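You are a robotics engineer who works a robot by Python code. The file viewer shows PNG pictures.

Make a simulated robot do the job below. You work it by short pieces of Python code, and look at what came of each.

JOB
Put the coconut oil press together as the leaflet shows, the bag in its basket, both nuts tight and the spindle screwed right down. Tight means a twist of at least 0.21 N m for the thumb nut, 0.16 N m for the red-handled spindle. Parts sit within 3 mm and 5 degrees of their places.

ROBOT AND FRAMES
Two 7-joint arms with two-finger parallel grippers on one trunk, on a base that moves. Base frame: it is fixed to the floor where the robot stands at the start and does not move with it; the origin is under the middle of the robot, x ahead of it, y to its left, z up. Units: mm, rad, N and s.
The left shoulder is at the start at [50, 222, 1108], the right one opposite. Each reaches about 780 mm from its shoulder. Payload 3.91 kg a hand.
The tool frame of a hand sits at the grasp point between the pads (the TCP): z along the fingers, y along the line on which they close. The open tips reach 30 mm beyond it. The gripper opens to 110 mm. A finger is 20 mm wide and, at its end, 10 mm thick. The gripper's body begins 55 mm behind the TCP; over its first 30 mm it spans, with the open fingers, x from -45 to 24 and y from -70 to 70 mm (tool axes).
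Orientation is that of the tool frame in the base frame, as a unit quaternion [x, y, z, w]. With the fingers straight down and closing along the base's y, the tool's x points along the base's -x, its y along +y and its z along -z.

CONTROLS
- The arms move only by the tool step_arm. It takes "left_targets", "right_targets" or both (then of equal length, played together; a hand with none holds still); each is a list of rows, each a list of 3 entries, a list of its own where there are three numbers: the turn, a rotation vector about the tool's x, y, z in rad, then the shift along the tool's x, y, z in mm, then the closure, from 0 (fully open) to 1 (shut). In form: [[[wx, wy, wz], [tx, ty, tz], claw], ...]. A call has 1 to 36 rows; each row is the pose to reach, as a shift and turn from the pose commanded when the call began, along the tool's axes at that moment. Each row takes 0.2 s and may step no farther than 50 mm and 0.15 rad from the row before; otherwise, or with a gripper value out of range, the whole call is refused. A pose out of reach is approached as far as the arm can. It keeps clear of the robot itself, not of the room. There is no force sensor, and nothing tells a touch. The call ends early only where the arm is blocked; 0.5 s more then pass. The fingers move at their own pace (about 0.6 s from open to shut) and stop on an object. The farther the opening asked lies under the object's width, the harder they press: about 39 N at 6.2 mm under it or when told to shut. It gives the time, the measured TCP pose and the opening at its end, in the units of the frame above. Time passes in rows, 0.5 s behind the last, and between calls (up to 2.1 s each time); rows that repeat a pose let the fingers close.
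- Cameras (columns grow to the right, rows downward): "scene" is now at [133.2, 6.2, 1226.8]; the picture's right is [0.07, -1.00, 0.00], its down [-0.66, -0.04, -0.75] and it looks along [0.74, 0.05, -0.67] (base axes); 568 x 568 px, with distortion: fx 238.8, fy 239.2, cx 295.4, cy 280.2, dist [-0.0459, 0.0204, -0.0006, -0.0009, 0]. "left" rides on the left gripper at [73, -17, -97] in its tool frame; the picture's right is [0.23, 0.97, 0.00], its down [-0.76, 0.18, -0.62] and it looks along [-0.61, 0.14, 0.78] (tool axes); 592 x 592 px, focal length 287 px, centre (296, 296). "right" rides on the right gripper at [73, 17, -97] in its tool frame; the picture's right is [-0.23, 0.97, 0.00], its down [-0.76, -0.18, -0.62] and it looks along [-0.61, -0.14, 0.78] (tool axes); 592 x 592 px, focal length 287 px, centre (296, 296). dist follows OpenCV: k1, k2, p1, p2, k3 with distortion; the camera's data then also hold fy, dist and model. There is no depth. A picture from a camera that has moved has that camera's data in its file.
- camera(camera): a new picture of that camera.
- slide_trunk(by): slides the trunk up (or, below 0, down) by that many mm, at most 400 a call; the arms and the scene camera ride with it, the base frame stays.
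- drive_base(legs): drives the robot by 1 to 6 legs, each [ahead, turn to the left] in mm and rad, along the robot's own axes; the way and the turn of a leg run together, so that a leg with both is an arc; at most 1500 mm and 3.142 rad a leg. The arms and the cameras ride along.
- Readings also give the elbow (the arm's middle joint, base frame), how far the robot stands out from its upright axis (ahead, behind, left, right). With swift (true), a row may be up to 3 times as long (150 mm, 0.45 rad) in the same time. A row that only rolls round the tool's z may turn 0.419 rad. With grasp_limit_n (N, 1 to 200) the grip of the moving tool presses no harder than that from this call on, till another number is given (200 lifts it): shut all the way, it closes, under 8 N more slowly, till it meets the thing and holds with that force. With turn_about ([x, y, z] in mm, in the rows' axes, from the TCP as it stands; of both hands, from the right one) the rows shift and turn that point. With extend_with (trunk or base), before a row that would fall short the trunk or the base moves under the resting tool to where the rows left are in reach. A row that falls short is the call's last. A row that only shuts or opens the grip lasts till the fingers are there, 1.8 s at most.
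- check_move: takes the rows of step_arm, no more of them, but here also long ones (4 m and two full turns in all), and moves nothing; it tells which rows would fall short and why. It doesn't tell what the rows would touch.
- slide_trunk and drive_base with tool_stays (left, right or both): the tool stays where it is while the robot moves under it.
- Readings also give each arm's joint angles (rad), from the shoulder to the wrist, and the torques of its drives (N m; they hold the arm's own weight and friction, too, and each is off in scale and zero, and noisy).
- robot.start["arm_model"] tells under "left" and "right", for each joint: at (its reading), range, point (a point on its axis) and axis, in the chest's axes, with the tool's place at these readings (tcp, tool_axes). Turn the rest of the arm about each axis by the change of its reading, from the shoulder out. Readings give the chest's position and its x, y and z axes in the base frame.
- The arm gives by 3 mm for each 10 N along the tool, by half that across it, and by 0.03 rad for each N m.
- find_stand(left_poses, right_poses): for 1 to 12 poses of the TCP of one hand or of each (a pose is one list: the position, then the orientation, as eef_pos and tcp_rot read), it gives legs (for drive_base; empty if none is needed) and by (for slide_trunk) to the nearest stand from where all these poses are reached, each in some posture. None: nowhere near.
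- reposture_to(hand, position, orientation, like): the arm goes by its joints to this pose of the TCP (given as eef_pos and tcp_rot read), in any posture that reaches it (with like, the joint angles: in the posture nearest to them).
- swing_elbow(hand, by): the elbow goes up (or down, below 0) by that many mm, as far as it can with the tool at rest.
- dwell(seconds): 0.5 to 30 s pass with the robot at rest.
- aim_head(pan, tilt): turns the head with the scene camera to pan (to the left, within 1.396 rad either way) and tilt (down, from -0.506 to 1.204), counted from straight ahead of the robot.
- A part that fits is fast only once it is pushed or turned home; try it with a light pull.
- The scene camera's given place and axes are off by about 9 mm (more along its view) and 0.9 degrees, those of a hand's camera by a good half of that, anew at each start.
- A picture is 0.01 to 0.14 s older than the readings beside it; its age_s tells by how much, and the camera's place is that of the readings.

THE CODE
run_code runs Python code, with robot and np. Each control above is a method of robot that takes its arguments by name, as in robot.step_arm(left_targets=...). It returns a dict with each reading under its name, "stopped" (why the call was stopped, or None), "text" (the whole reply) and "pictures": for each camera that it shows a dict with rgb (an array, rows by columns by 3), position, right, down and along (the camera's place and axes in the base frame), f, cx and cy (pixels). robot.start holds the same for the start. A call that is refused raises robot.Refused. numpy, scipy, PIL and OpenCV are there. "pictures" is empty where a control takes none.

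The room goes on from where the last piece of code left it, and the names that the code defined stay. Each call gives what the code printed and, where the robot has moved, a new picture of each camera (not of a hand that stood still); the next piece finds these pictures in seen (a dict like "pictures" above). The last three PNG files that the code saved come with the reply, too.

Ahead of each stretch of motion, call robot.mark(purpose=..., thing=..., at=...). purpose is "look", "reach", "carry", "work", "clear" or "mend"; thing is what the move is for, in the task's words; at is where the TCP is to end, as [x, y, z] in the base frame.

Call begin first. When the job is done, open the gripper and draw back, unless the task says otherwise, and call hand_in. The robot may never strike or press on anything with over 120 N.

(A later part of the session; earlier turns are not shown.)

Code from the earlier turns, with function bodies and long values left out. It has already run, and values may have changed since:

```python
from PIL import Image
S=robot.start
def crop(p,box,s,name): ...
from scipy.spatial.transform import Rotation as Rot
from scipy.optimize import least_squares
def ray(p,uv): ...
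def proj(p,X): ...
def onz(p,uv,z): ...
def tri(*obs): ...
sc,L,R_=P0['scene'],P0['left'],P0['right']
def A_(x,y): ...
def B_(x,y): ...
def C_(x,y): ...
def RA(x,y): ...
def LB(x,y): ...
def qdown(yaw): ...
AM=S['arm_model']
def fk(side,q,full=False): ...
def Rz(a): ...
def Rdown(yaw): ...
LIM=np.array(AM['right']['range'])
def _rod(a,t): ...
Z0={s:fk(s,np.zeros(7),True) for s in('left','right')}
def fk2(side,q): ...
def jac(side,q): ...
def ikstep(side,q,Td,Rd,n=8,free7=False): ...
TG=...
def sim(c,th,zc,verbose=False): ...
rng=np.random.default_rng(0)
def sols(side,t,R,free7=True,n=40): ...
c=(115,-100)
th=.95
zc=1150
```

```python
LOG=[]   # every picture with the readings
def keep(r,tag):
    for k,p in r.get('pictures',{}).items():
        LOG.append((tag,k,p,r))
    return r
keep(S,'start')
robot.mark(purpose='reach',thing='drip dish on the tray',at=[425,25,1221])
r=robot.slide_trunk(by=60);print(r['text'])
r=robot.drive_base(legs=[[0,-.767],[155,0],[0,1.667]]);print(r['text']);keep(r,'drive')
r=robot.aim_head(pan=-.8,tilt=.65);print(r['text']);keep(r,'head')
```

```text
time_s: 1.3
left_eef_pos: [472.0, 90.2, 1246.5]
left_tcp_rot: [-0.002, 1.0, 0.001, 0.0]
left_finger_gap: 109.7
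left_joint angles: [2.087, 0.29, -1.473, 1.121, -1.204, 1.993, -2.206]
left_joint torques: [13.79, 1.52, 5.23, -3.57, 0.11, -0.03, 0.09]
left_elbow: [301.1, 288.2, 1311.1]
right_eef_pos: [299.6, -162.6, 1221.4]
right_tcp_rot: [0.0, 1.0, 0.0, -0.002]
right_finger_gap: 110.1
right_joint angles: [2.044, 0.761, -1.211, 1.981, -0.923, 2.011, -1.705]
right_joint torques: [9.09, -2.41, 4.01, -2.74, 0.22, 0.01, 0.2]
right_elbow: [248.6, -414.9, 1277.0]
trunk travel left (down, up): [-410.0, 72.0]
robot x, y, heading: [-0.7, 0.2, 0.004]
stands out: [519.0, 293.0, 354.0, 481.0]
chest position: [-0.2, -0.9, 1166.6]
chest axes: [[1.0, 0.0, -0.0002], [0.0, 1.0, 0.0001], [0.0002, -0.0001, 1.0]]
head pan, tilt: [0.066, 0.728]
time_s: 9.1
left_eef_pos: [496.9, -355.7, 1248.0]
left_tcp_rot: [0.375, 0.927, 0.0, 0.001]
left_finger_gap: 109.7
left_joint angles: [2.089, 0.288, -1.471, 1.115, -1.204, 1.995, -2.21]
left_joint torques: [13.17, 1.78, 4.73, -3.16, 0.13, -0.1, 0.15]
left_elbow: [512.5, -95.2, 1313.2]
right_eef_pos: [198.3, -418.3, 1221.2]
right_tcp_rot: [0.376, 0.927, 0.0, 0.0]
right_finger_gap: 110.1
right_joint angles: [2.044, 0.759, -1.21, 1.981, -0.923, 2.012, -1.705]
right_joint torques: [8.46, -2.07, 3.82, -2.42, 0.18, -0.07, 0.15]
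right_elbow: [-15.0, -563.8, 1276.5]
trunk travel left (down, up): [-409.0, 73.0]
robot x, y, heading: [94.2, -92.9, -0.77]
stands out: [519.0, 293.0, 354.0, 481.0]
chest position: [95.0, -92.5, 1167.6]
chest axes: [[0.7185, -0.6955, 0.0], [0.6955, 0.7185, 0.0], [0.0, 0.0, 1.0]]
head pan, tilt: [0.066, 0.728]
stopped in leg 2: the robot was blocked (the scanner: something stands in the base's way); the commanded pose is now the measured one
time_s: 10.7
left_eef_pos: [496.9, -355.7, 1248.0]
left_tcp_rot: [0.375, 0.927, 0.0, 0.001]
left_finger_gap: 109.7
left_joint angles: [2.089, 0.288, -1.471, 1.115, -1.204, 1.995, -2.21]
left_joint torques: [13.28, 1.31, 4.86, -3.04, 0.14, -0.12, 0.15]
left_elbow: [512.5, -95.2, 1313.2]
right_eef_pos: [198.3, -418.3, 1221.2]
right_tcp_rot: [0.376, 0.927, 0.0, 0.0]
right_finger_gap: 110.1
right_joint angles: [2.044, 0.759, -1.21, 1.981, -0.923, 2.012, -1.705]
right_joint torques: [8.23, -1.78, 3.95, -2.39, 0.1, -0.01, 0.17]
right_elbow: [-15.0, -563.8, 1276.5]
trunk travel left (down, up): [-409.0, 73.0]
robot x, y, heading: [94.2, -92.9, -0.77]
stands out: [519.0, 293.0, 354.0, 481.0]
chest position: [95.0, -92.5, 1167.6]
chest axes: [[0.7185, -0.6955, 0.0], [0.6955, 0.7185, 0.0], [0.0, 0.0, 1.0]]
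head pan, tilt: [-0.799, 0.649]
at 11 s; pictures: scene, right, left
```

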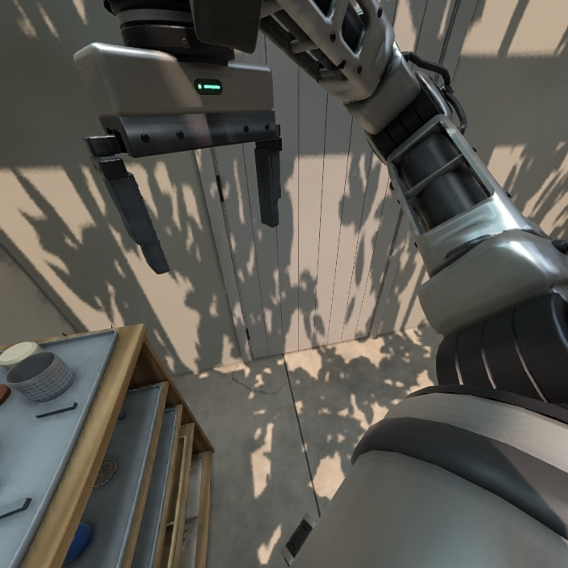

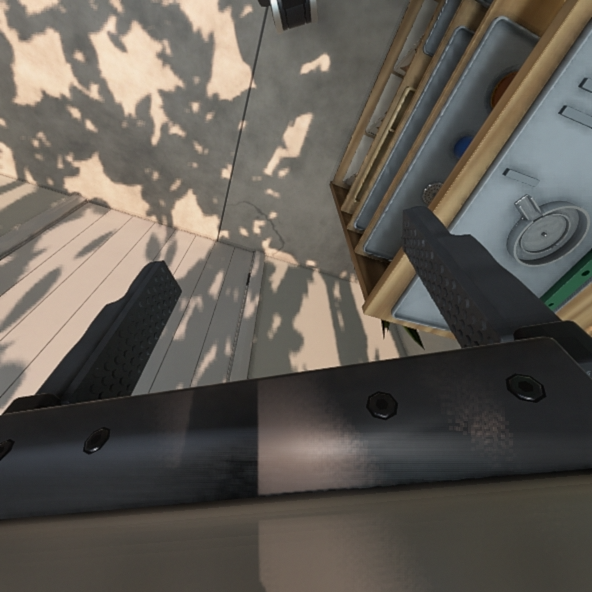

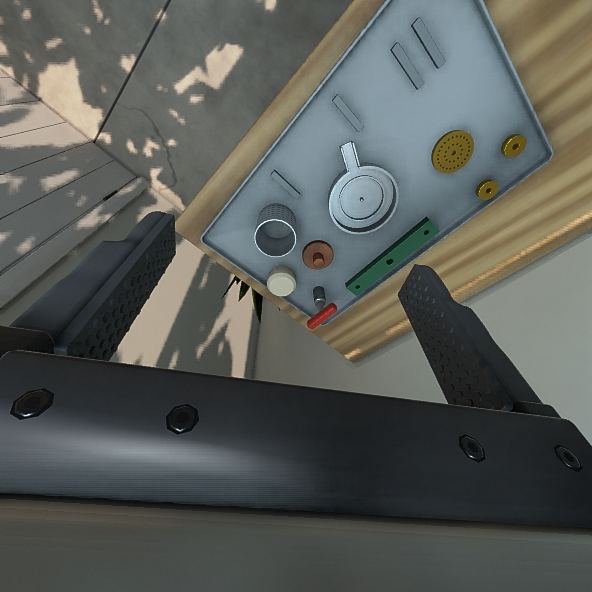

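```python
P1=seen
for k,v in P1.items():print(k,{a:(b if a!='rgb' else b.shape) for a,b in v.items()})
c=np.array([94.2,-92.9,0]);th=-.77
loc=lambda p:Rz(-th)@(p-c)
for z in(50,300,460):print(z,loc(onz(P1['scene'],(305,517),z)),loc(onz(P1['scene'],(284,552),z)), loc(onz(P1['right'],(282,30),z)),loc(onz(P1['right'],(315,23),z)))
n=np.array([.97,.241,0])
for uv in[(143,324),(100,460),(50,560)]:p=onz(P1['scene'],uv,855);print(p,p@n)
for uv in[(176,218),(270,100),(350,3)]:p=onz(P1['left'],uv,855);print(p,p@n)
for uv in[(213,450),(207,560)]:p=onz(P1['scene'],uv,0);print(p,p@n)
crop(P1['left'],(240,130,400,340),6,'a.png')
crop(P1['left'],(380,100,560,280),6,'b.png')
crop(P1['scene'],(0,300,330,568),3,'c.png')
poses=[list(p)+list(qdown(y)) for p,y in [((503,274,910),.5),((645,-330,895),0)]]
print(robot.find_stand(right_poses=poses)['text'])
```

```text
scene {'position': array([ 124.3, -217.1, 1293.3]), 'right': array([-1., -0.,  0.]), 'down': array([-0. ,  0.6, -0.8]), 'along': array([ 0. , -0.8, -0.6]), 'f': 238.8, 'cx': 295.4, 'cy': 280.2, 'fy': 239.2, 'dist': array([-0.05,  0.02, -0.  , -0.  ,  0.  ]), 'model': 'radial', 'age_s': 0.025, 'rgb': (568, 568, 3)}
right {'position': array([ 156.9, -356.7, 1319.6]), 'right': array([ 0.84,  0.54, -0.  ]), 'down': array([ 0.42, -0.66,  0.62]), 'along': array([ 0.34, -0.52, -0.78]), 'f': 286.8, 'cx': 296.0, 'cy': 296.0, 'age_s': 0.028, 'rgb': (592, 592, 3)}
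left {'position': array([ 432.3, -316.7, 1345. ]), 'right': array([0.51, 0.86, 0.  ]), 'down': array([ 0.67, -0.4 ,  0.62]), 'along': array([ 0.54, -0.32, -0.78]), 'f': 286.8, 'cx': 296.0, 'cy': 296.0, 'age_s': 0.044, 'rgb': (592, 592, 3)}
50 [ 192.13 -207.65   50.  ] [186.75 -93.5   50.  ] [ 125.74 -169.72   50.  ] [133.69 -62.02  50.  ]
300 [ 175.23 -179.61  300.  ] [170.93 -88.42 300.  ] [ 146.   -164.99  300.  ] [152.39 -78.5  300.  ]
460 [ 164.41 -161.67  460.  ] [160.8  -85.16 460.  ] [ 158.97 -161.97  460.  ] [164.36 -89.05 460.  ]
[ 502.38 -613.89  855.  ] 339.35937528106075
[ 425.77 -334.82  855.  ] 332.304572549301
[ 415.88 -242.95  855.  ] 344.8543113545829
[ 503.68 -610.75  855.  ] 341.3831229188438
[ 445.06 -367.13  855.  ] 343.22970592613126
[ 414.45 -230.1   855.  ] 346.5646053161441
[ 510.22 -606.69    0.  ] 348.69871064021635
[ 437.49 -275.96    0.  ] 357.8557637177367
legs: [[-75.0, 0.0], [0.0, 1.571]]
by: 0.0
at 11 s; pictures: scene, a.png, b.png, c.png
```

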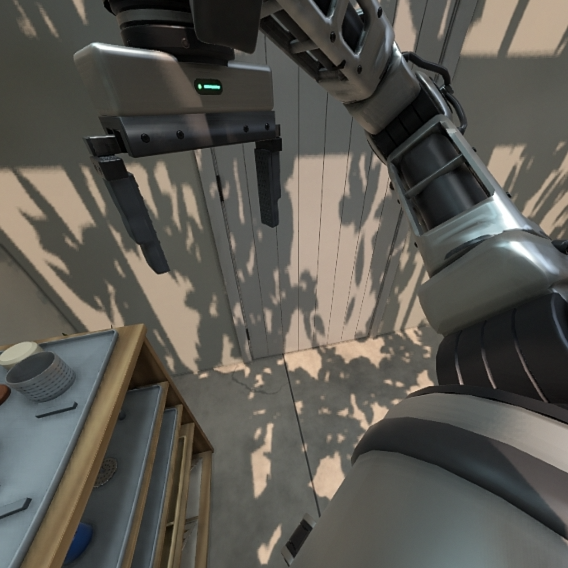

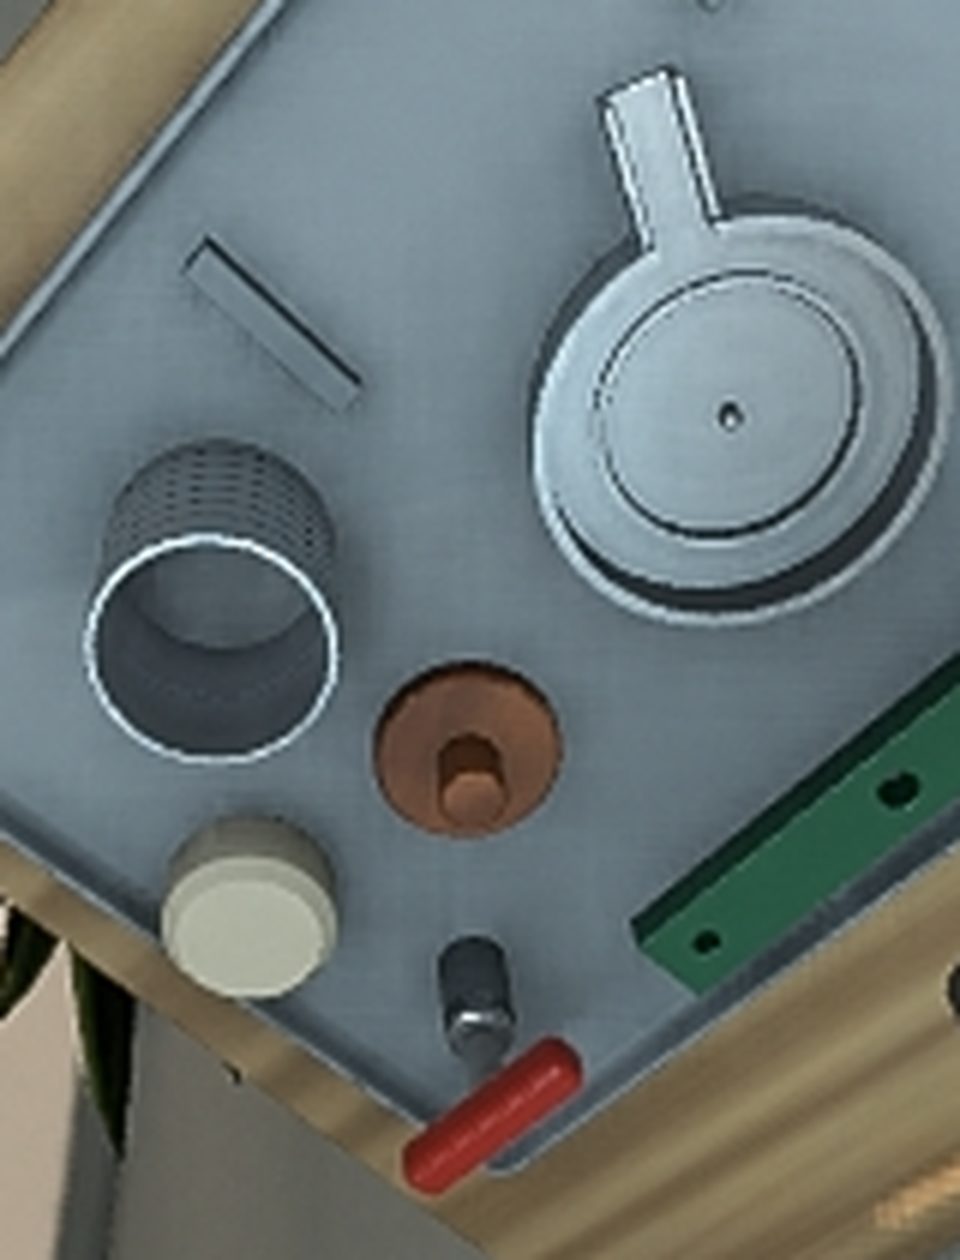

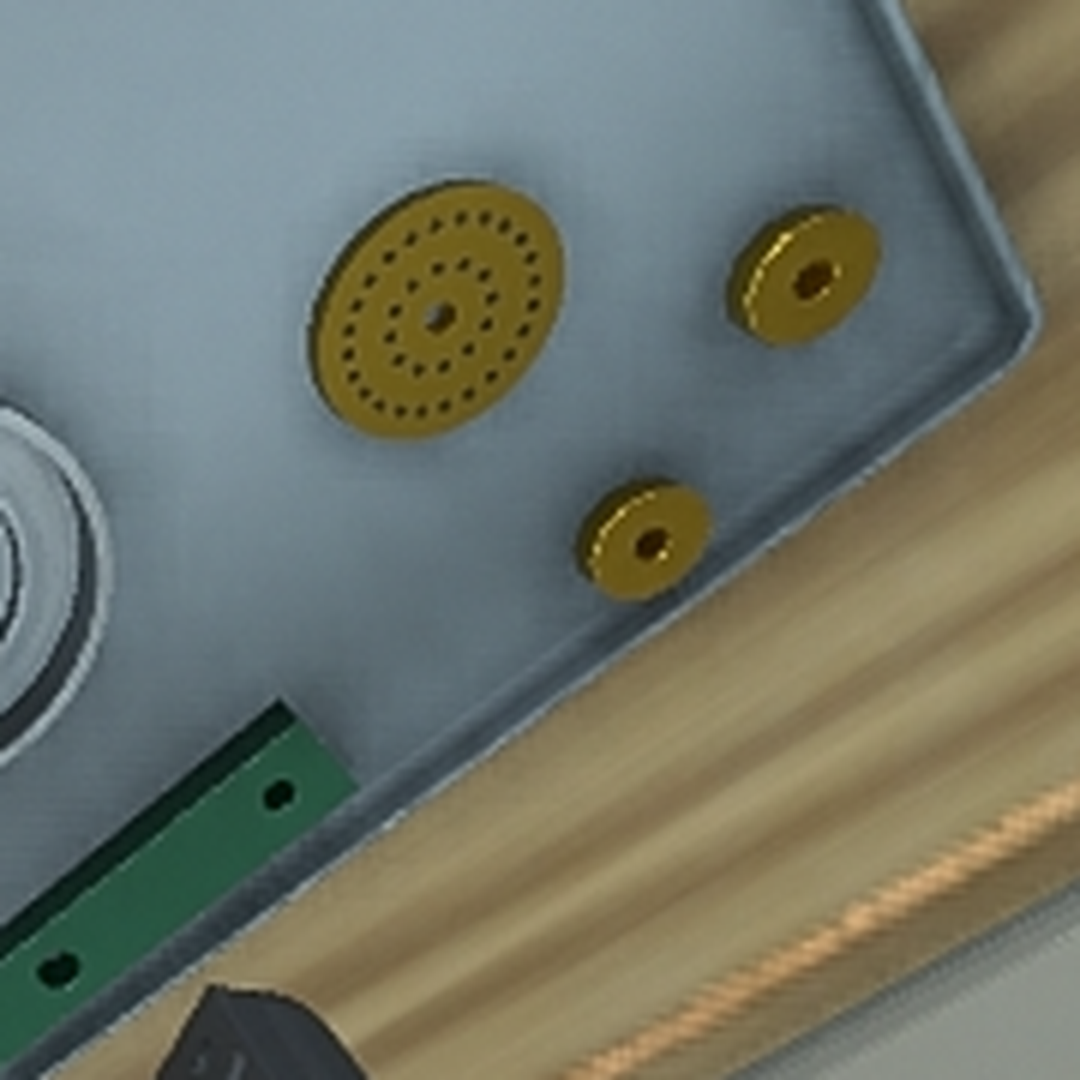

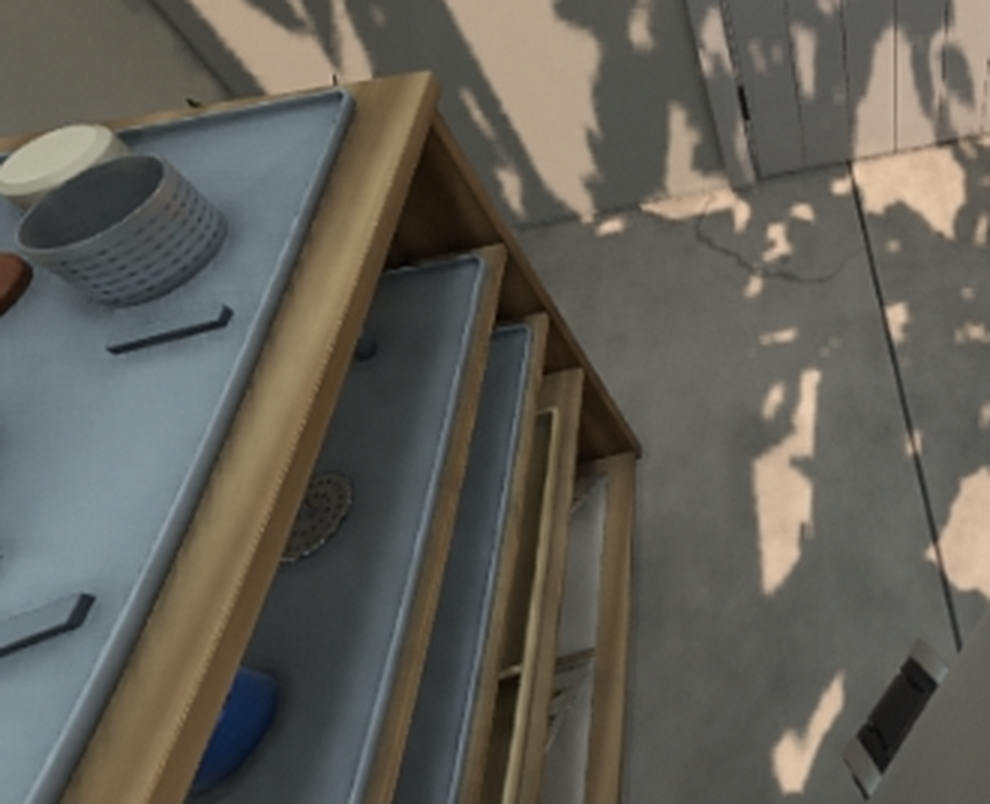

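```python
PIC={'s0':sc,'l0':L,'r0':R_,'s1':P1['scene'],'l1':P1['left'],'r1':P1['right']}
CAMOF={'s':'scene','l':'left','r':'right'}
OBS=[]
def ob(name,pic,uv,sig=.6):
    global OBS
    OBS=[o for o in OBS if not(o[0]==name and o[1]==pic)];OBS.append((name,pic,np.array(uv,float),sig))
def cr(box,s): return lambda x,y:(box[0]+x/s-.5,box[1]+y/s-.5)
for n,a,c in [('studR',(546,545),(637,511)),('studL',(126,556),(1209,570)),('shR',(567,618),(606,455)),('shL',(161,627),(1139,517)),('cFR',(657,933),(507,88)),('cFL',(142,941),(1138,178)),('cBR',(699,724),(418,497)),('cBL',(273,732),(935,554)),('pinFR',(435,896),(783,174)),('pinFL',(356,899),(879,187)),('pinBL',(373,742),(823,490))]:
    ob(n,'s0',A_(*a));ob(n,'l0',C_(*c))
a1=cr((240,130),6);b1=cr((380,100),6);c1=cr((0,300),3)
ob('disc','s0',B_(283,329));ob('disc','l0',LB(398,815));ob('disc','r0',RA(994,589));ob('disc','l1',b1(441,317))
ob('nut1','s0',B_(128,275));ob('nut1','r0',RA(1207,632));ob('nut1','l1',b1(813,281))
ob('nut2','s0',B_(199,233));ob('nut2','l1',b1(651,543))
ob('bhL','s0',B_(376,217));ob('bhL','l0',LB(247,1018));ob('bhL','l1',b1(279,795))
ob('bhC','s0',B_(492,202));ob('bhC','l0',LB(65,1030));ob('bhC','l1',b1(58,970))
ob('dishpin','s0',B_(566,345));ob('dishpin','r0',RA(629,637));ob('dishpin','l1',a1(731,417));ob('dishpin','r1',(544,233),1)
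ob('plungtop','s0',B_(757,250));ob('plungtop','r0',RA(406,808));ob('plungtop','l1',a1(472,799))
ob('baskettop','s0',B_(958,306));ob('baskettop','r0',RA(206,745));ob('baskettop','l1',a1(212,648));ob('baskettop','s1',c1(91,205))
ob('bagtop','s0',B_(905,250),1);ob('bagtop','l1',a1(249,937));ob('bagtop','s1',c1(58,155),1)
ob('handleR','s0',B_(850,102),1);ob('handleR','l1',a1(425,1170),1)
ob('tableFR','s1',c1(431,71));ob('tableFR','l1',(175.5,219),1);ob('tableFR','r1',(363,310),1)
ob('trayFR','s1',c1(345,93));ob('trayFR','l1',(203,238),1);ob('trayFR','r1',(393,315),1)
ob('trayBL','s0',B_(42,238),1);ob('trayBL','l0',LB(742,1050),1);ob('trayBL','r0',RA(1328,678),1);ob('trayBL','l1',b1(1033,325),1)
ob('footR','s0',(436,431),1);ob('footR','r0',(203,180),1);ob('footR','s1',c1(640,455),1);ob('footR','r1',(331,181),1)
CAL={k:np.zeros(6) for k in 'slr'};PN={};PT={}
def corr(p,c):
    M=np.c_[p['right'],p['down'],p['along']]
    u,_,vt=np.linalg.svd(M);M=u@vt
    q=dict(p);q['position']=p['position']+M@c[:3];M=M@Rot.from_rotvec(c[3:]).as_matrix()
    q['right'],q['down'],q['along']=M.T;return q
def cam(k,noise=True):return corr(PIC[k],CAL[k[0]]+(PN.get(k,0) if noise else 0))
def BA(extra=None,show=True):
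    names=sorted({o[0] for o in OBS});pics=sorted({o[1] for o in OBS})
    names=[n for n in names if sum(o[0]==n for o in OBS)>1]
    ob_=[o for o in OBS if o[0] in names]
    X0=[PT[n] if n in PT else tri(*[(cam(o[1]),o[2]) for o in ob_ if o[0]==n])[0] for n in names]
    x0=np.r_[np.concatenate([CAL[k] for k in 'slr']),np.concatenate([PN.get(k,np.zeros(6)) for k in pics]),np.ravel(X0)]
    sg={'s':np.r_[5,5,8,[.01]*3],'l':np.r_[3,3,4,[.006]*3],'r':np.r_[3,3,4,[.006]*3]};sn=np.r_[[.6]*3,[.002]*3]
    idx={k:[(names.index(o[0]),o[2],o[3]) for o in ob_ if o[1]==k] for k in pics}
    def un(x):
        return {k:x[6*i:6*i+6] for i,k in enumerate('slr')},{k:x[18+6*i:24+6*i] for i,k in enumerate(pics)},x[18+6*len(pics):].reshape(-1,3)
    def res(x):
        C,N,X=un(x);r=[C[k]/sg[k] for k in 'slr']+[N[k]/sn for k in pics]
        for k in pics:
            if not idx[k]:continue
            p=corr(PIC[k],C[k[0]]+N[k]);r.append(((proj(p,X[[i[0] for i in idx[k]]])-[i[1] for i in idx[k]])/np.array([i[2] for i in idx[k]])[:,None]).ravel())
        if extra:r.append(np.array(extra(dict(zip(names,X))),float))
        return np.concatenate(r)
    s=least_squares(res,x0,x_scale='jac',loss='soft_l1',f_scale=2);C,N,X=un(s.x)
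    CAL.update(C);PN.update(N);PT.update(dict(zip(names,X)))
    if show:
        for k in 'slr':print(k,CAL[k][:3],CAL[k][3:]*57.3)
        for n in names:print(n,PT[n],{o[1]:round(float(np.linalg.norm(proj(cam(o[1]),PT[n])[0]-o[2])),1) for o in ob_ if o[0]==n})
def ex(X):
    z=lambda n:X[n][2]
    return [(z('cFR')-z('cFL'))/.3,(z('cFR')-z('cBR'))/.3,(z('cFR')-z('cBL'))/.3,(z('studR')-z('studL'))/.3,(z('shR')-z('shL'))/.3,z('footR')/3,(z('nut1')-z('nut2'))/.3,(z('bhL')-z('bhC'))/.3,*(X['studR']-X['shR'])[:2]/.3,*(X['studL']-X['shL'])[:2]/.3]
BA(ex)
```

```text
s [ -3.77  -3.5  -12.77] [0.39 0.19 0.47]
l [-2.35 -1.    2.88] [0.04 0.29 0.58]
r [9.81 0.32 2.52] [-0.25  0.22 -0.13]
bagtop [ 699.36 -510.23  900.26] {'s0': 1.4, 'l1': 0.3, 's1': 0.9}
baskettop [ 593.07 -449.24  939.45] {'s0': 0.7, 'r0': 0.2, 'l1': 0.7, 's1': 1.7}
bhC [ 762.8  -313.03  890.91] {'s0': 0.5, 'l0': 0.1, 'l1': 0.2}
bhL [ 740.06 -238.97  890.92] {'s0': 0.4, 'l0': 0.2, 'l1': 0.1}
cBL [555.95 379.7  887.24] {'s0': 0.5, 'l0': 0.2}
cBR [576.3  174.26 887.2 ] {'s0': 0.4, 'l0': 0.2}
cFL [420.88 364.55 887.26] {'s0': 0.6, 'l0': 0.2}
cFR [441.13 159.46 887.22] {'s0': 0.8, 'l0': 0.3}
disc [ 638.57 -167.91  881.88] {'s0': 0.5, 'l0': 0.3, 'r0': 0.2, 'l1': 0.2}
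dishpin [ 632.96 -310.88  881.37] {'s0': 0.4, 'r0': 0.5, 'l1': 0.2, 'r1': 1.0}
footR [ 515.22 -608.54    0.54] {'s0': 1.7, 'r0': 0.7, 's1': 1.0, 'r1': 1.1}
handleR [ 769.29 -488.5   956.75] {'s0': 0.6, 'l1': 0.4}
nut1 [675.3  -90.81 887.12] {'s0': 0.4, 'r0': 0.0, 'l1': 0.2}
nut2 [ 721.66 -134.47  887.13] {'s0': 0.1, 'l1': 0.0}
pinBL [535.54 313.93 901.14] {'s0': 0.4, 'l0': 0.2}
pinFL [440.07 279.35 898.35] {'s0': 0.1, 'l0': 0.0}
pinFR [443.25 248.03 898.82] {'s0': 0.1, 'l0': 0.1}
plungtop [ 687.82 -422.43  906.84] {'s0': 0.5, 'r0': 0.3, 'l1': 0.2}
shL [491.13 348.16 990.82] {'s0': 0.4, 'l0': 0.2}
shR [507.14 193.51 990.74] {'s0': 0.7, 'l0': 0.2}
studL [ 491.12  348.09 1021.69] {'s0': 0.4, 'l0': 0.4}
studR [ 507.2   193.57 1021.73] {'s0': 0.3, 'l0': 0.6}
tableFR [ 498.04 -604.94  876.46] {'s1': 1.1, 'l1': 5.4, 'r1': 1.1}
trayBL [715.55 -44.99 885.99] {'s0': 0.4, 'l0': 0.9, 'r0': 0.2, 'l1': 0.5}
trayFR [ 550.34 -578.22  883.79] {'s1': 0.3, 'l1': 0.9, 'r1': 0.6}
at 11 s; pictures: none, as the robot has not moved
```

```python
robot.mark(purpose='reach',thing='drip dish on the tray',at=[400,56,1221])
r=robot.drive_base(legs=[[0,1.72]]);print(r['text']);keep(r,'turn')
```

```text
time_s: 15.3
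left_eef_pos: [305.7, 341.6, 1247.6]
left_tcp_rot: [-0.448, 0.894, 0.0, 0.0]
left_finger_gap: 109.7
left_joint angles: [2.089, 0.288, -1.471, 1.114, -1.206, 1.995, -2.21]
left_joint torques: [13.6, 1.2, 4.85, -3.19, 0.19, -0.06, 0.15]
left_elbow: [46.6, 322.2, 1313.6]
right_eef_pos: [406.2, 50.9, 1221.6]
right_tcp_rot: [-0.449, 0.894, 0.0, 0.0]
right_finger_gap: 110.1
right_joint angles: [2.042, 0.761, -1.208, 1.981, -0.923, 2.012, -1.705]
right_joint torques: [7.61, -1.57, 3.99, -2.41, 0.12, -0.05, 0.17]
right_elbow: [577.1, -137.5, 1279.1]
trunk travel left (down, up): [-409.0, 73.0]
robot x, y, heading: [97.5, -90.5, 0.931]
stands out: [519.0, 293.0, 353.0, 481.0]
chest position: [95.1, -92.5, 1167.6]
chest axes: [[0.5984, 0.8012, 0.0], [-0.8012, 0.5984, 0.0001], [0.0, 0.0, 1.0]]
head pan, tilt: [-0.799, 0.649]
at 15 s; pictures: scene, right, left
```

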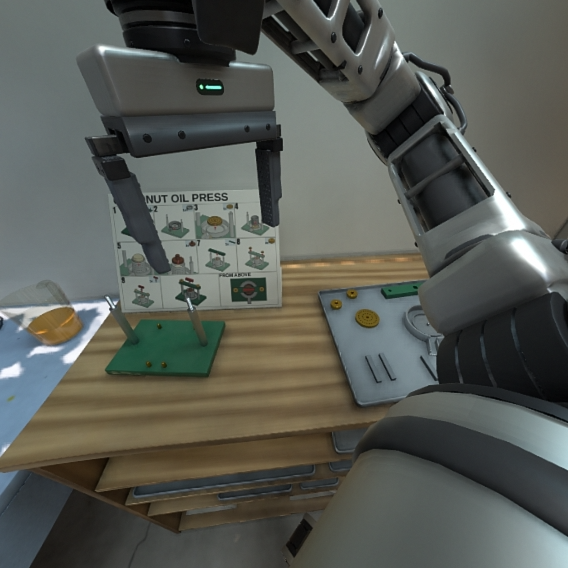

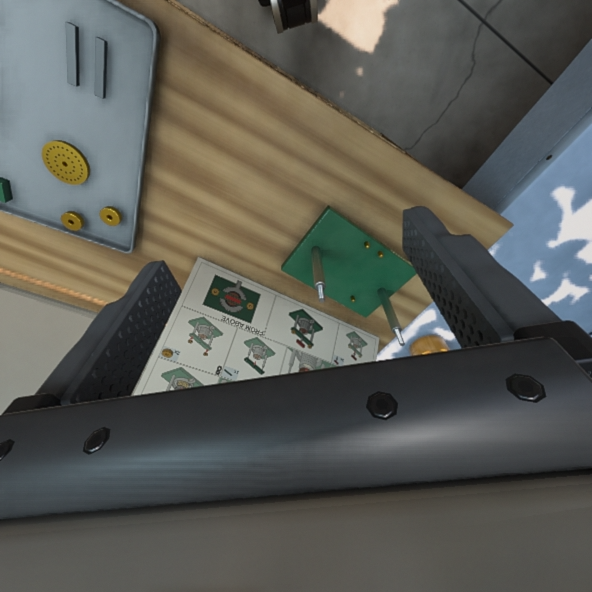

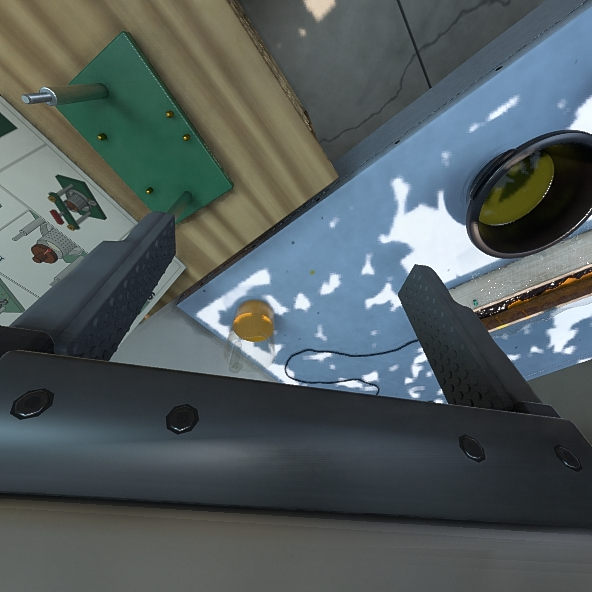

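```python
P2=seen;PIC.update(s2=P2['scene'],l2=P2['left'],r2=P2['right'])
crop(PIC['l2'],(10,20,250,260),5,'a.png')
crop(PIC['r2'],(190,190,430,390),5,'b.png')
crop(PIC['s2'],(90,180,300,390),5,'c.png')
```

```text
at 15 s; pictures: a.png, b.png, c.png
```

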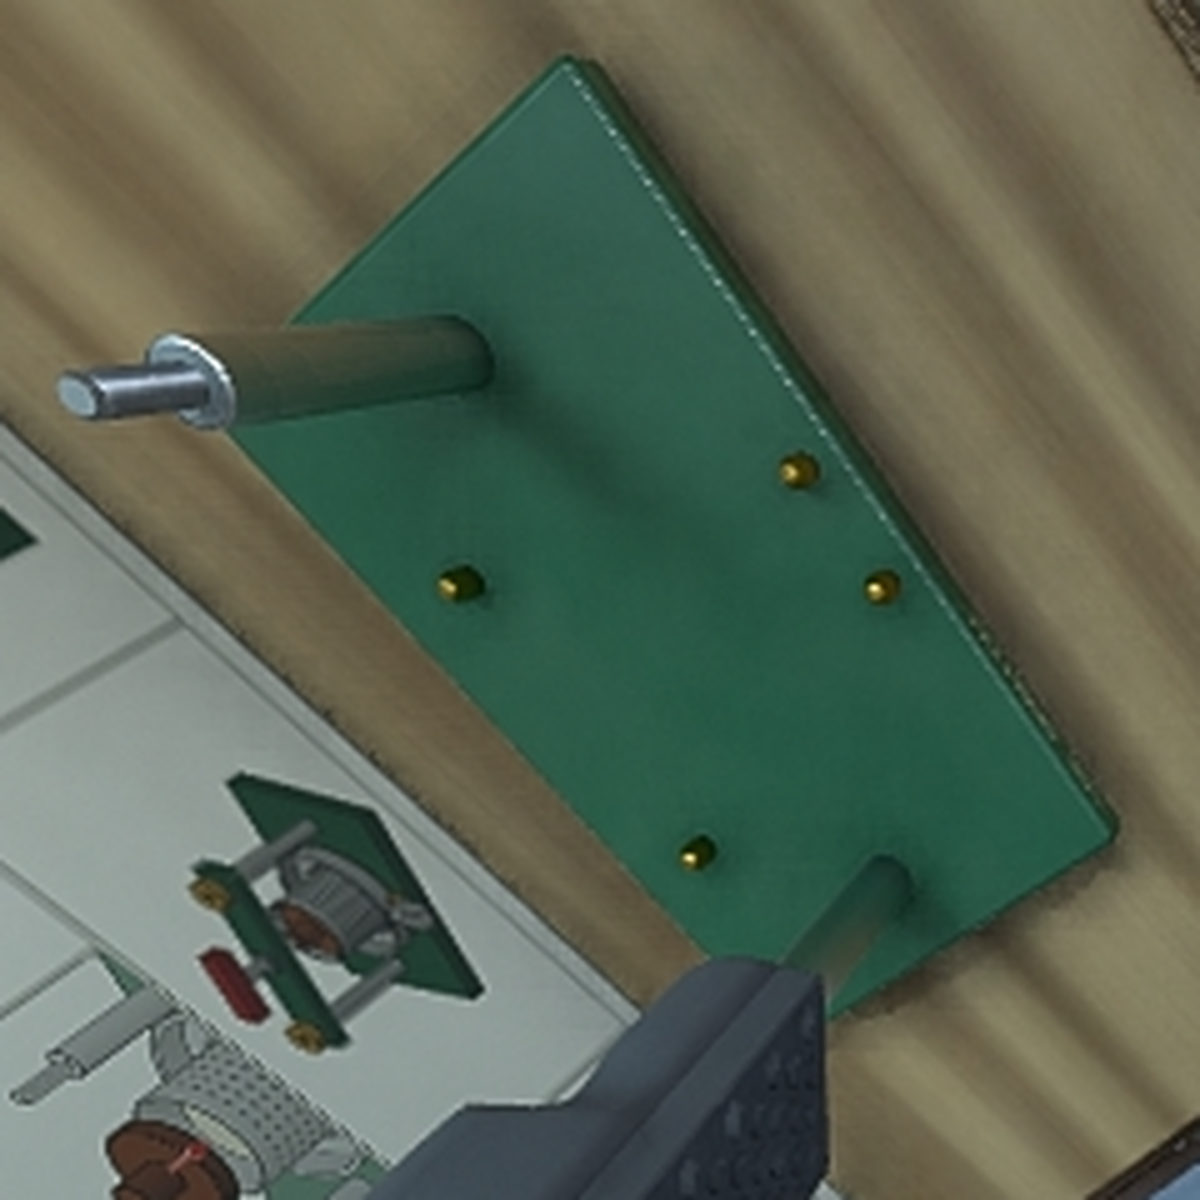

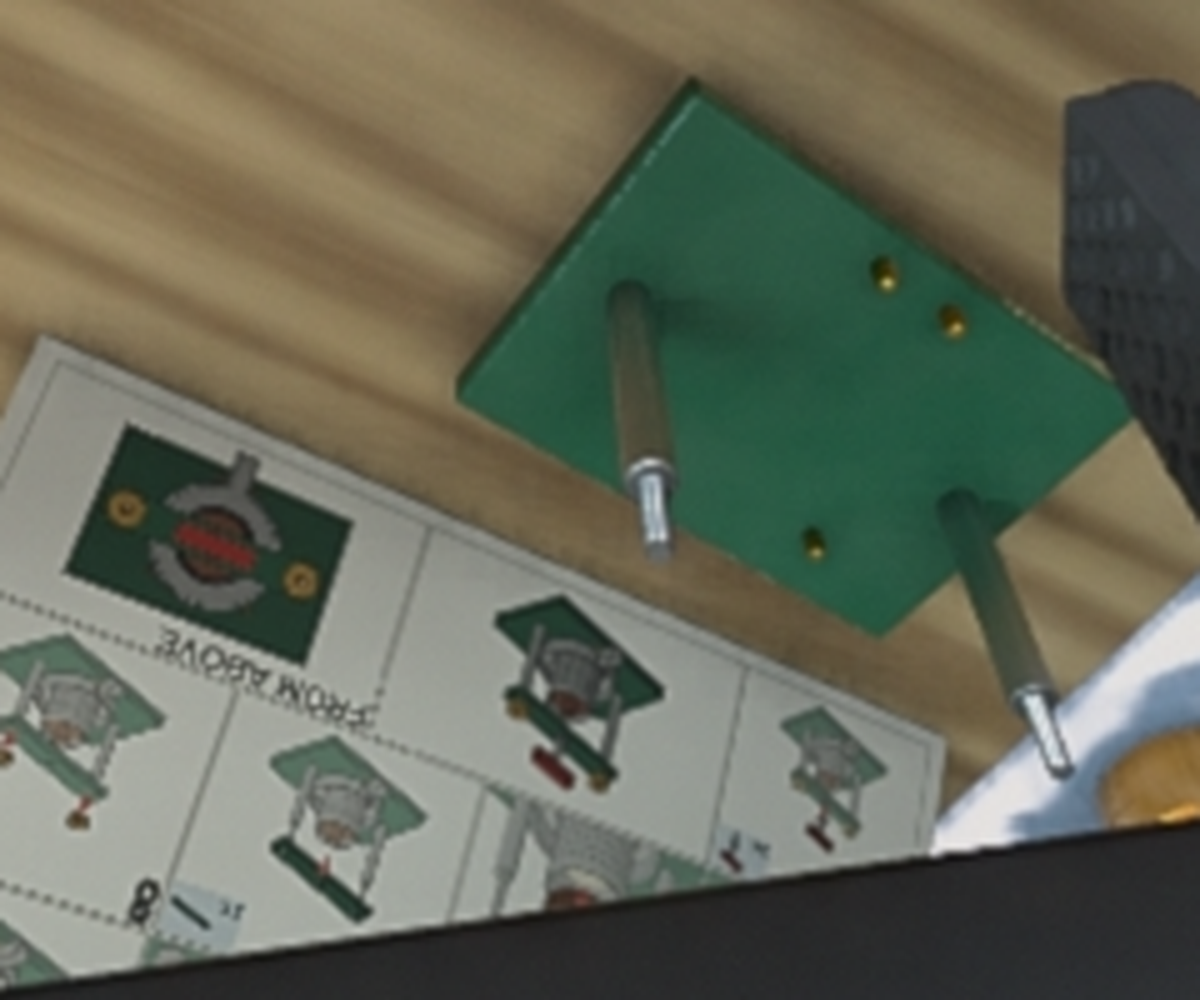

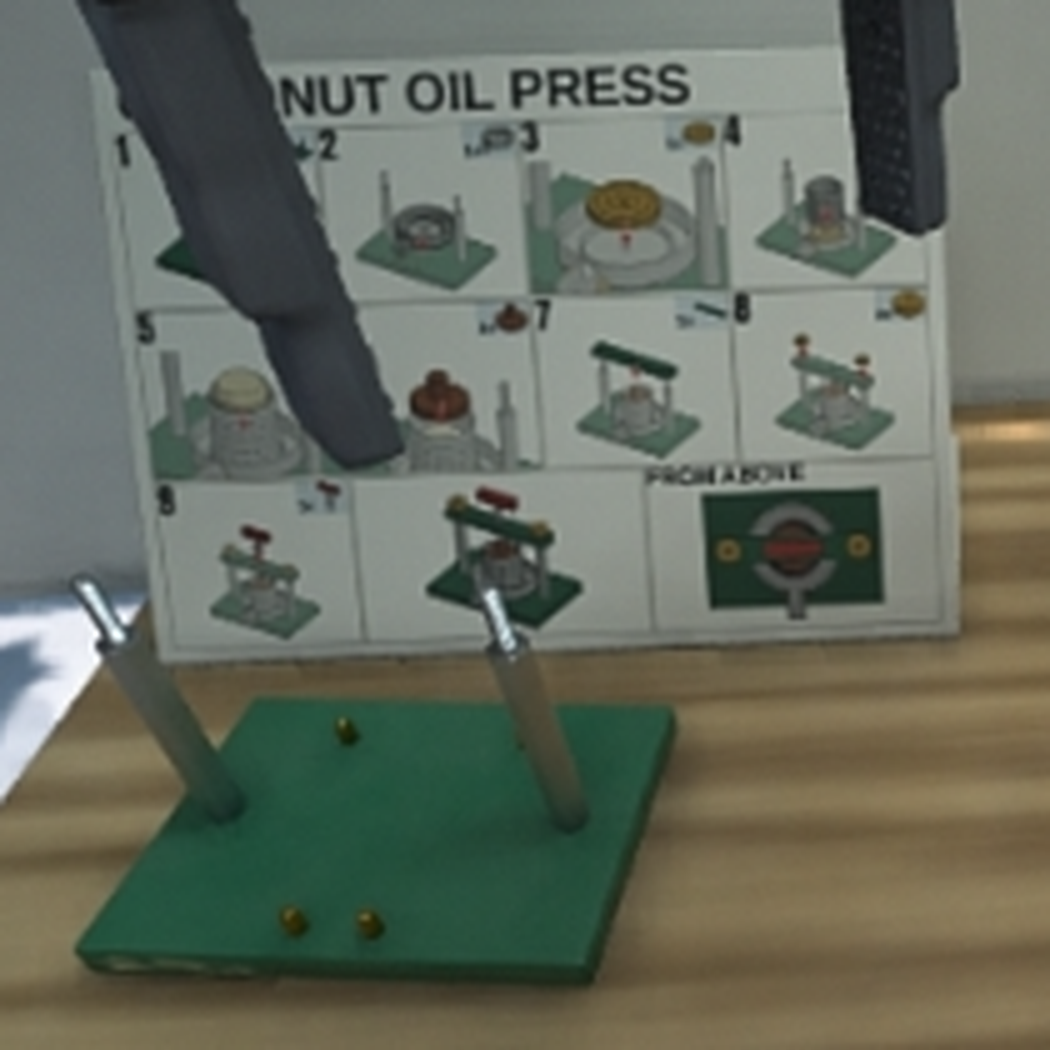

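```python
a2=cr((10,20),5);b2=cr((190,190),5);c2=cr((90,180),5)
for n,uv in dict(studR=(79,397),shR=(190,381),cFR=(567,58),cFL=(1111,838),pinFR=(793,473),pinFL=(877,590),pinBL=(692,858),pinBR=(449,586)).items():ob(n,'l2',a2(*uv))
for n,uv in dict(studR=(659,551),shR=(650,482),studL=(1061,770),shL=(1036,702),cFR=(695,86),cBR=(459,399),cBL=(881,637),pinFR=(887,283),pinFL=(956,329),pinBL=(817,551)).items():ob(n,'r2',b2(*uv))
for n,uv in dict(studR=(485,590),shR=(505,648),studL=(80,582),shL=(116,643),cFR=(592,967),cFL=(76,950),cBR=(673,708),cBL=(256,700),pinFR=(368,917),pinFL=(289,913),pinBL=(343,724)).items():ob(n,'s2',c2(*uv))
ob('pinBR','s0',A_(555,738))
ob('leafBR','s0',A_(965,656));ob('leafBR','l0',C_(65,600));ob('leafBR','r2',b2(43,336));ob('leafBR','s2',c2(960,633))
ob('leafBL','s0',A_(165,715));ob('leafBL','l0',C_(1050,636));ob('leafBL','r2',b2(945,738));ob('leafBL','s2',c2(162,662))
ob('leafTL','s0',A_(42,83));ob('leafTL','s2',c2(89,70))
def blob(p,uv,rad=4,dark=True):
    g=p['rgb'].astype(float).mean(2);u,v=int(round(uv[0])),int(round(uv[1]))
    w=g[v-rad:v+rad+1,u-rad:u+rad+1];m=np.median(w);a=(m-w) if dark else (w-m);a=np.maximum(0,a-.35*a.max())
    yy,xx=np.mgrid[v-rad:v+rad+1,u-rad:u+rad+1];return np.array([(a*xx).sum(),(a*yy).sum()])/a.sum()
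for n,uv in dict(disc=(65,162),nut1=(110,217),nut2=(70,222)).items():
    b=blob(PIC['r2'],uv,3);print(n,b);ob(n,'r2',b)
OBS=[o for o in OBS if not(o[0]=='tableFR' and o[1]=='l1')]
BA(ex)
from PIL import ImageDraw
def view(p,box,s,name,pts=None,lines=None,grid=False,gain=1):
    im=Image.fromarray(np.clip(p['rgb']*float(gain),0,255).astype('uint8')).crop(box);im=im.resize((int(im.width*s),int(im.height*s)),Image.BICUBIC);d=ImageDraw.Draw(im)
    f=lambda uv:((uv[0]+.5-box[0])*s,(uv[1]+.5-box[1])*s)
    if pts is not None:
        for uv in proj(p,pts):x,y=f(uv);d.line([x-5,y,x+5,y],fill='red');d.line([x,y-5,x,y+5],fill='red')
    for l in lines or []:
        for uv in proj(p,l):x,y=f(uv);d.ellipse([x-1,y-1,x+1,y+1],fill='magenta')
    im.save(name)
def pose(r,side='right'):return np.array(r[side+'_eef_pos'],float),Rot.from_quat(r[side+'_tcp_rot']).as_matrix()
T,Rt=pose(r)
tips=[T+Rt@[x,y,z] for x in(-10,10) for y in(-55,55,-65,65) for z in(30,)]+[T+Rt@[x,y,z] for x in(-10,10) for y in(-55,55) for z in(0,)]
view(cam('r2'),(100,170,500,350),3.5,'a.png',tips,gain=2)
view(PIC['r2'],(100,170,500,350),3.5,'b.png',tips,gain=2)
view(cam('s2'),(60,0,340,290),4,'c.png',tips+[T+Rt@[x,y,z] for x in(-45,24) for y in(-70,70) for z in(-55,-85)],gain=1.5)
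```

```text
disc [ 64.33 163.49]
nut1 [109.17 216.7 ]
nut2 [ 70.68 221.44]
s [ -2.96  -5.88 -13.66] [0.26 0.11 0.51]
l [-1.27 -1.05  3.07] [0.   0.19 0.68]
r [8.36 0.64 3.81] [-0.34  0.34 -0.14]
bagtop [ 698.7  -509.64  901.9 ] {'s0': 1.2, 'l1': 0.4, 's1': 1.0}
baskettop [ 592.99 -448.81  940.51] {'s0': 0.7, 'r0': 0.1, 'l1': 0.5, 's1': 1.0}
bhC [ 763.31 -313.26  891.2 ] {'s0': 0.5, 'l0': 0.1, 'l1': 0.1}
bhL [ 740.74 -239.15  891.21] {'s0': 0.4, 'l0': 0.2, 'l1': 0.1}
cBL [558.03 381.22 886.56] {'s0': 0.7, 'l0': 0.3, 'r2': 0.2, 's2': 0.2}
cBR [578.34 175.38 886.53] {'s0': 0.4, 'l0': 0.1, 'r2': 0.3, 's2': 0.3}
cFL [422.52 366.07 886.62] {'s0': 0.8, 'l0': 0.4, 'l2': 0.4, 's2': 0.3}
cFR [442.52 160.6  886.53] {'s0': 0.7, 'l0': 0.2, 'l2': 0.9, 'r2': 1.1, 's2': 1.4}
disc [ 639.55 -168.04  881.9 ] {'s0': 0.3, 'l0': 0.3, 'r0': 0.1, 'l1': 0.1, 'r2': 0.0}
dishpin [ 633.39 -311.08  881.88] {'s0': 0.3, 'r0': 0.5, 'l1': 0.1, 'r1': 1.0}
footR [ 516.96 -608.76    0.4 ] {'s0': 2.2, 'r0': 0.8, 's1': 0.8, 'r1': 1.1}
handleR [ 769.22 -488.37  957.15] {'s0': 0.5, 'l1': 0.4}
leafBL [586.98 461.05 874.46] {'s0': 0.1, 'l0': 0.3, 'r2': 0.3, 's2': 0.2}
leafBR [659.43  50.39 874.81] {'s0': 0.1, 'l0': 0.2, 'r2': 0.3, 's2': 0.1}
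leafTL [ 731.28  484.77 1133.81] {'s0': 0.0, 's2': 0.0}
nut1 [675.57 -91.57 888.01] {'s0': 0.6, 'r0': 0.1, 'l1': 0.2, 'r2': 0.3}
nut2 [ 722.23 -135.15  888.03] {'s0': 0.2, 'l1': 0.1, 'r2': 0.2}
pinBL [537.16 315.72 900.8 ] {'s0': 0.4, 'l0': 0.6, 'l2': 0.3, 'r2': 0.2, 's2': 0.3}
pinBR [545.45 232.05 901.03] {'l2': 0.0, 's0': 0.0}
pinFL [441.26 279.93 899.9 ] {'s0': 0.3, 'l0': 0.3, 'l2': 0.1, 'r2': 0.2, 's2': 0.5}
pinFR [444.53 248.91 899.54] {'s0': 0.2, 'l0': 0.1, 'l2': 0.3, 'r2': 0.4, 's2': 0.2}
plungtop [ 687.77 -422.13  907.68] {'s0': 0.5, 'r0': 0.3, 'l1': 0.2}
shL [491.45 347.29 993.31] {'s0': 0.4, 'l0': 0.3, 'r2': 0.5, 's2': 0.5}
shR [507.15 193.17 993.26] {'s0': 1.0, 'l0': 0.3, 'l2': 0.4, 'r2': 0.3, 's2': 0.7}
studL [ 491.46  347.21 1023.52] {'s0': 0.3, 'l0': 0.2, 'r2': 0.3, 's2': 0.2}
studR [ 507.24  193.29 1023.59] {'s0': 0.4, 'l0': 0.9, 'l2': 0.3, 'r2': 0.2, 's2': 0.8}
tableFR [ 493.86 -603.47  883.9 ] {'s1': 0.3, 'r1': 0.8}
trayBL [717.08 -45.12 885.67] {'s0': 0.4, 'l0': 0.9, 'r0': 0.4, 'l1': 0.5}
trayFR [ 549.78 -577.92  885.75] {'s1': 0.4, 'l1': 1.6, 'r1': 0.7}
at 15 s; pictures: a.png, b.png, c.png
```

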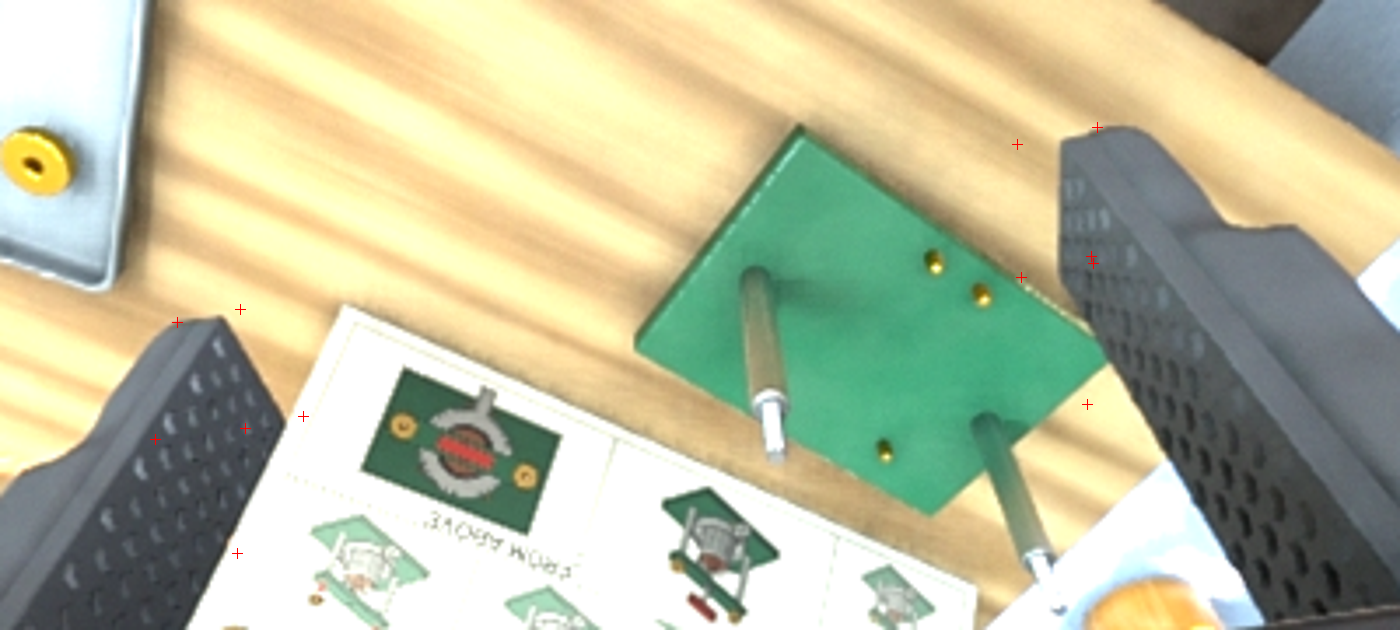

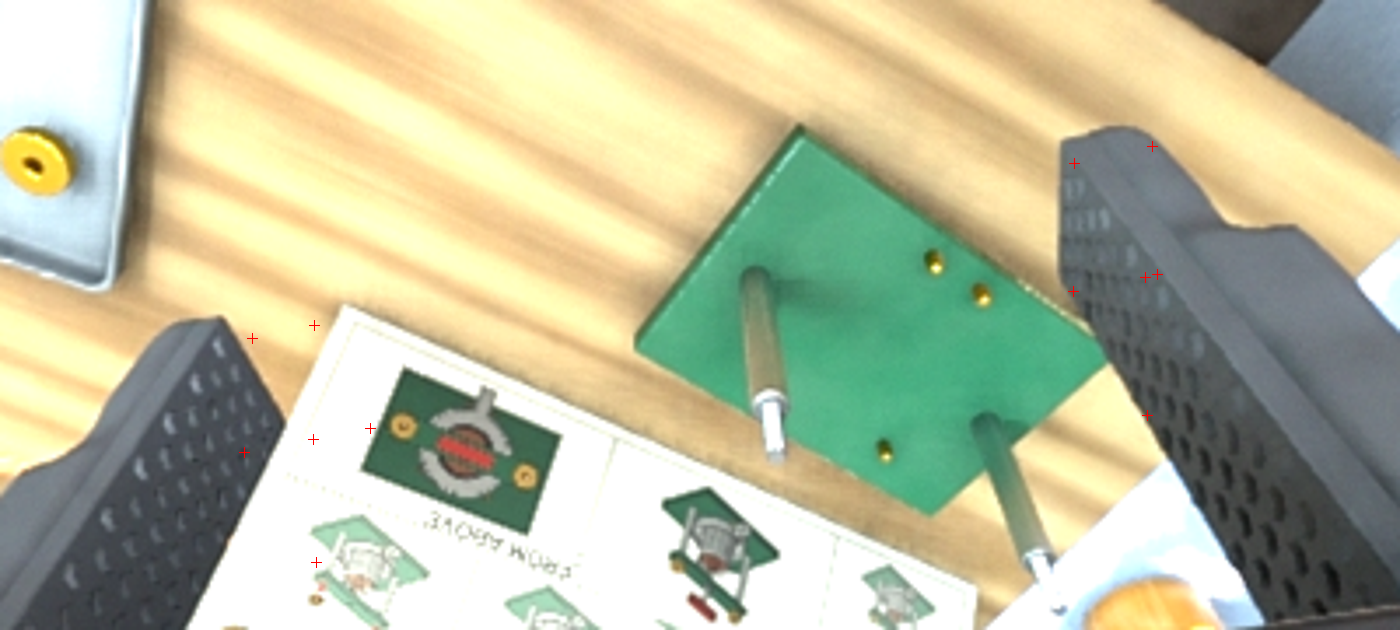

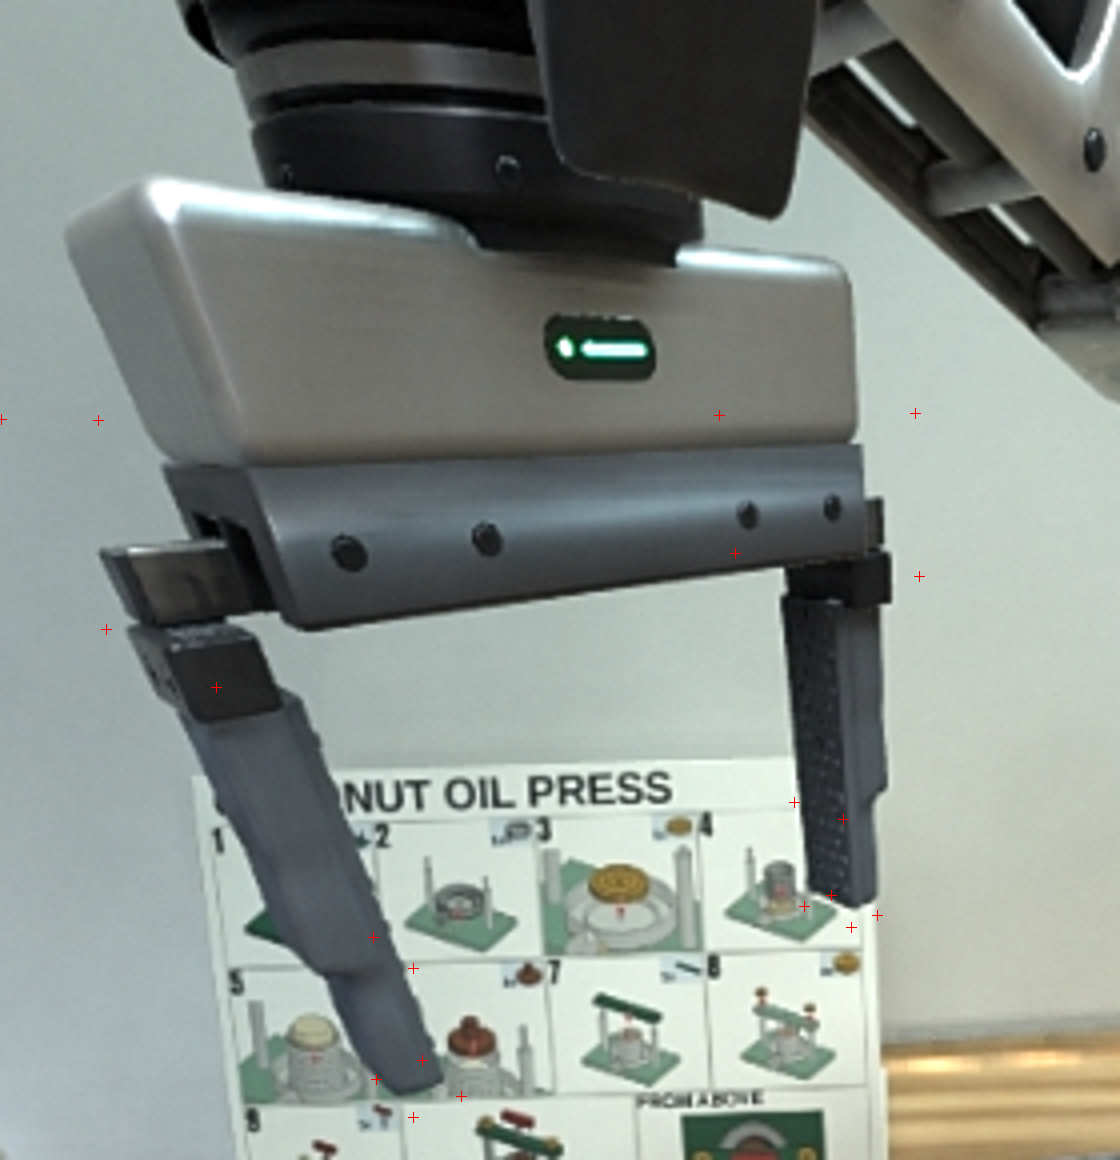

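```python
T,Rt=pose(r,'left')
tp=lambda T,Rt:[T+Rt@[x,y,30] for x in(-10,10) for y in(-55,55)]
view(cam('l1'),(100,170,500,350),3.5,'a.png',tp(*pose(LOG[-4][3],'left')),gain=2)
view(cam('s0'),(160,40,320,170),7,'b.png',tp(*pose(S,'left')),gain=2)
view(cam('s0'),(420,170,520,270),7,'c.png',tp(*pose(S,'right')),gain=2)
print([(l[0],l[1]) for l in LOG])
```

```text
Traceback (most recent call last):
  File "code14", line 4, in <module>
    view(cam('l1'),(100,170,500,350),3.5,'a.png',tp(*pose(LOG[-4][3],'left')),gain=2)
                                                          ~~~^^^^
IndexError: list index out of range
at 15 s; pictures: none, as the robot has not moved
```

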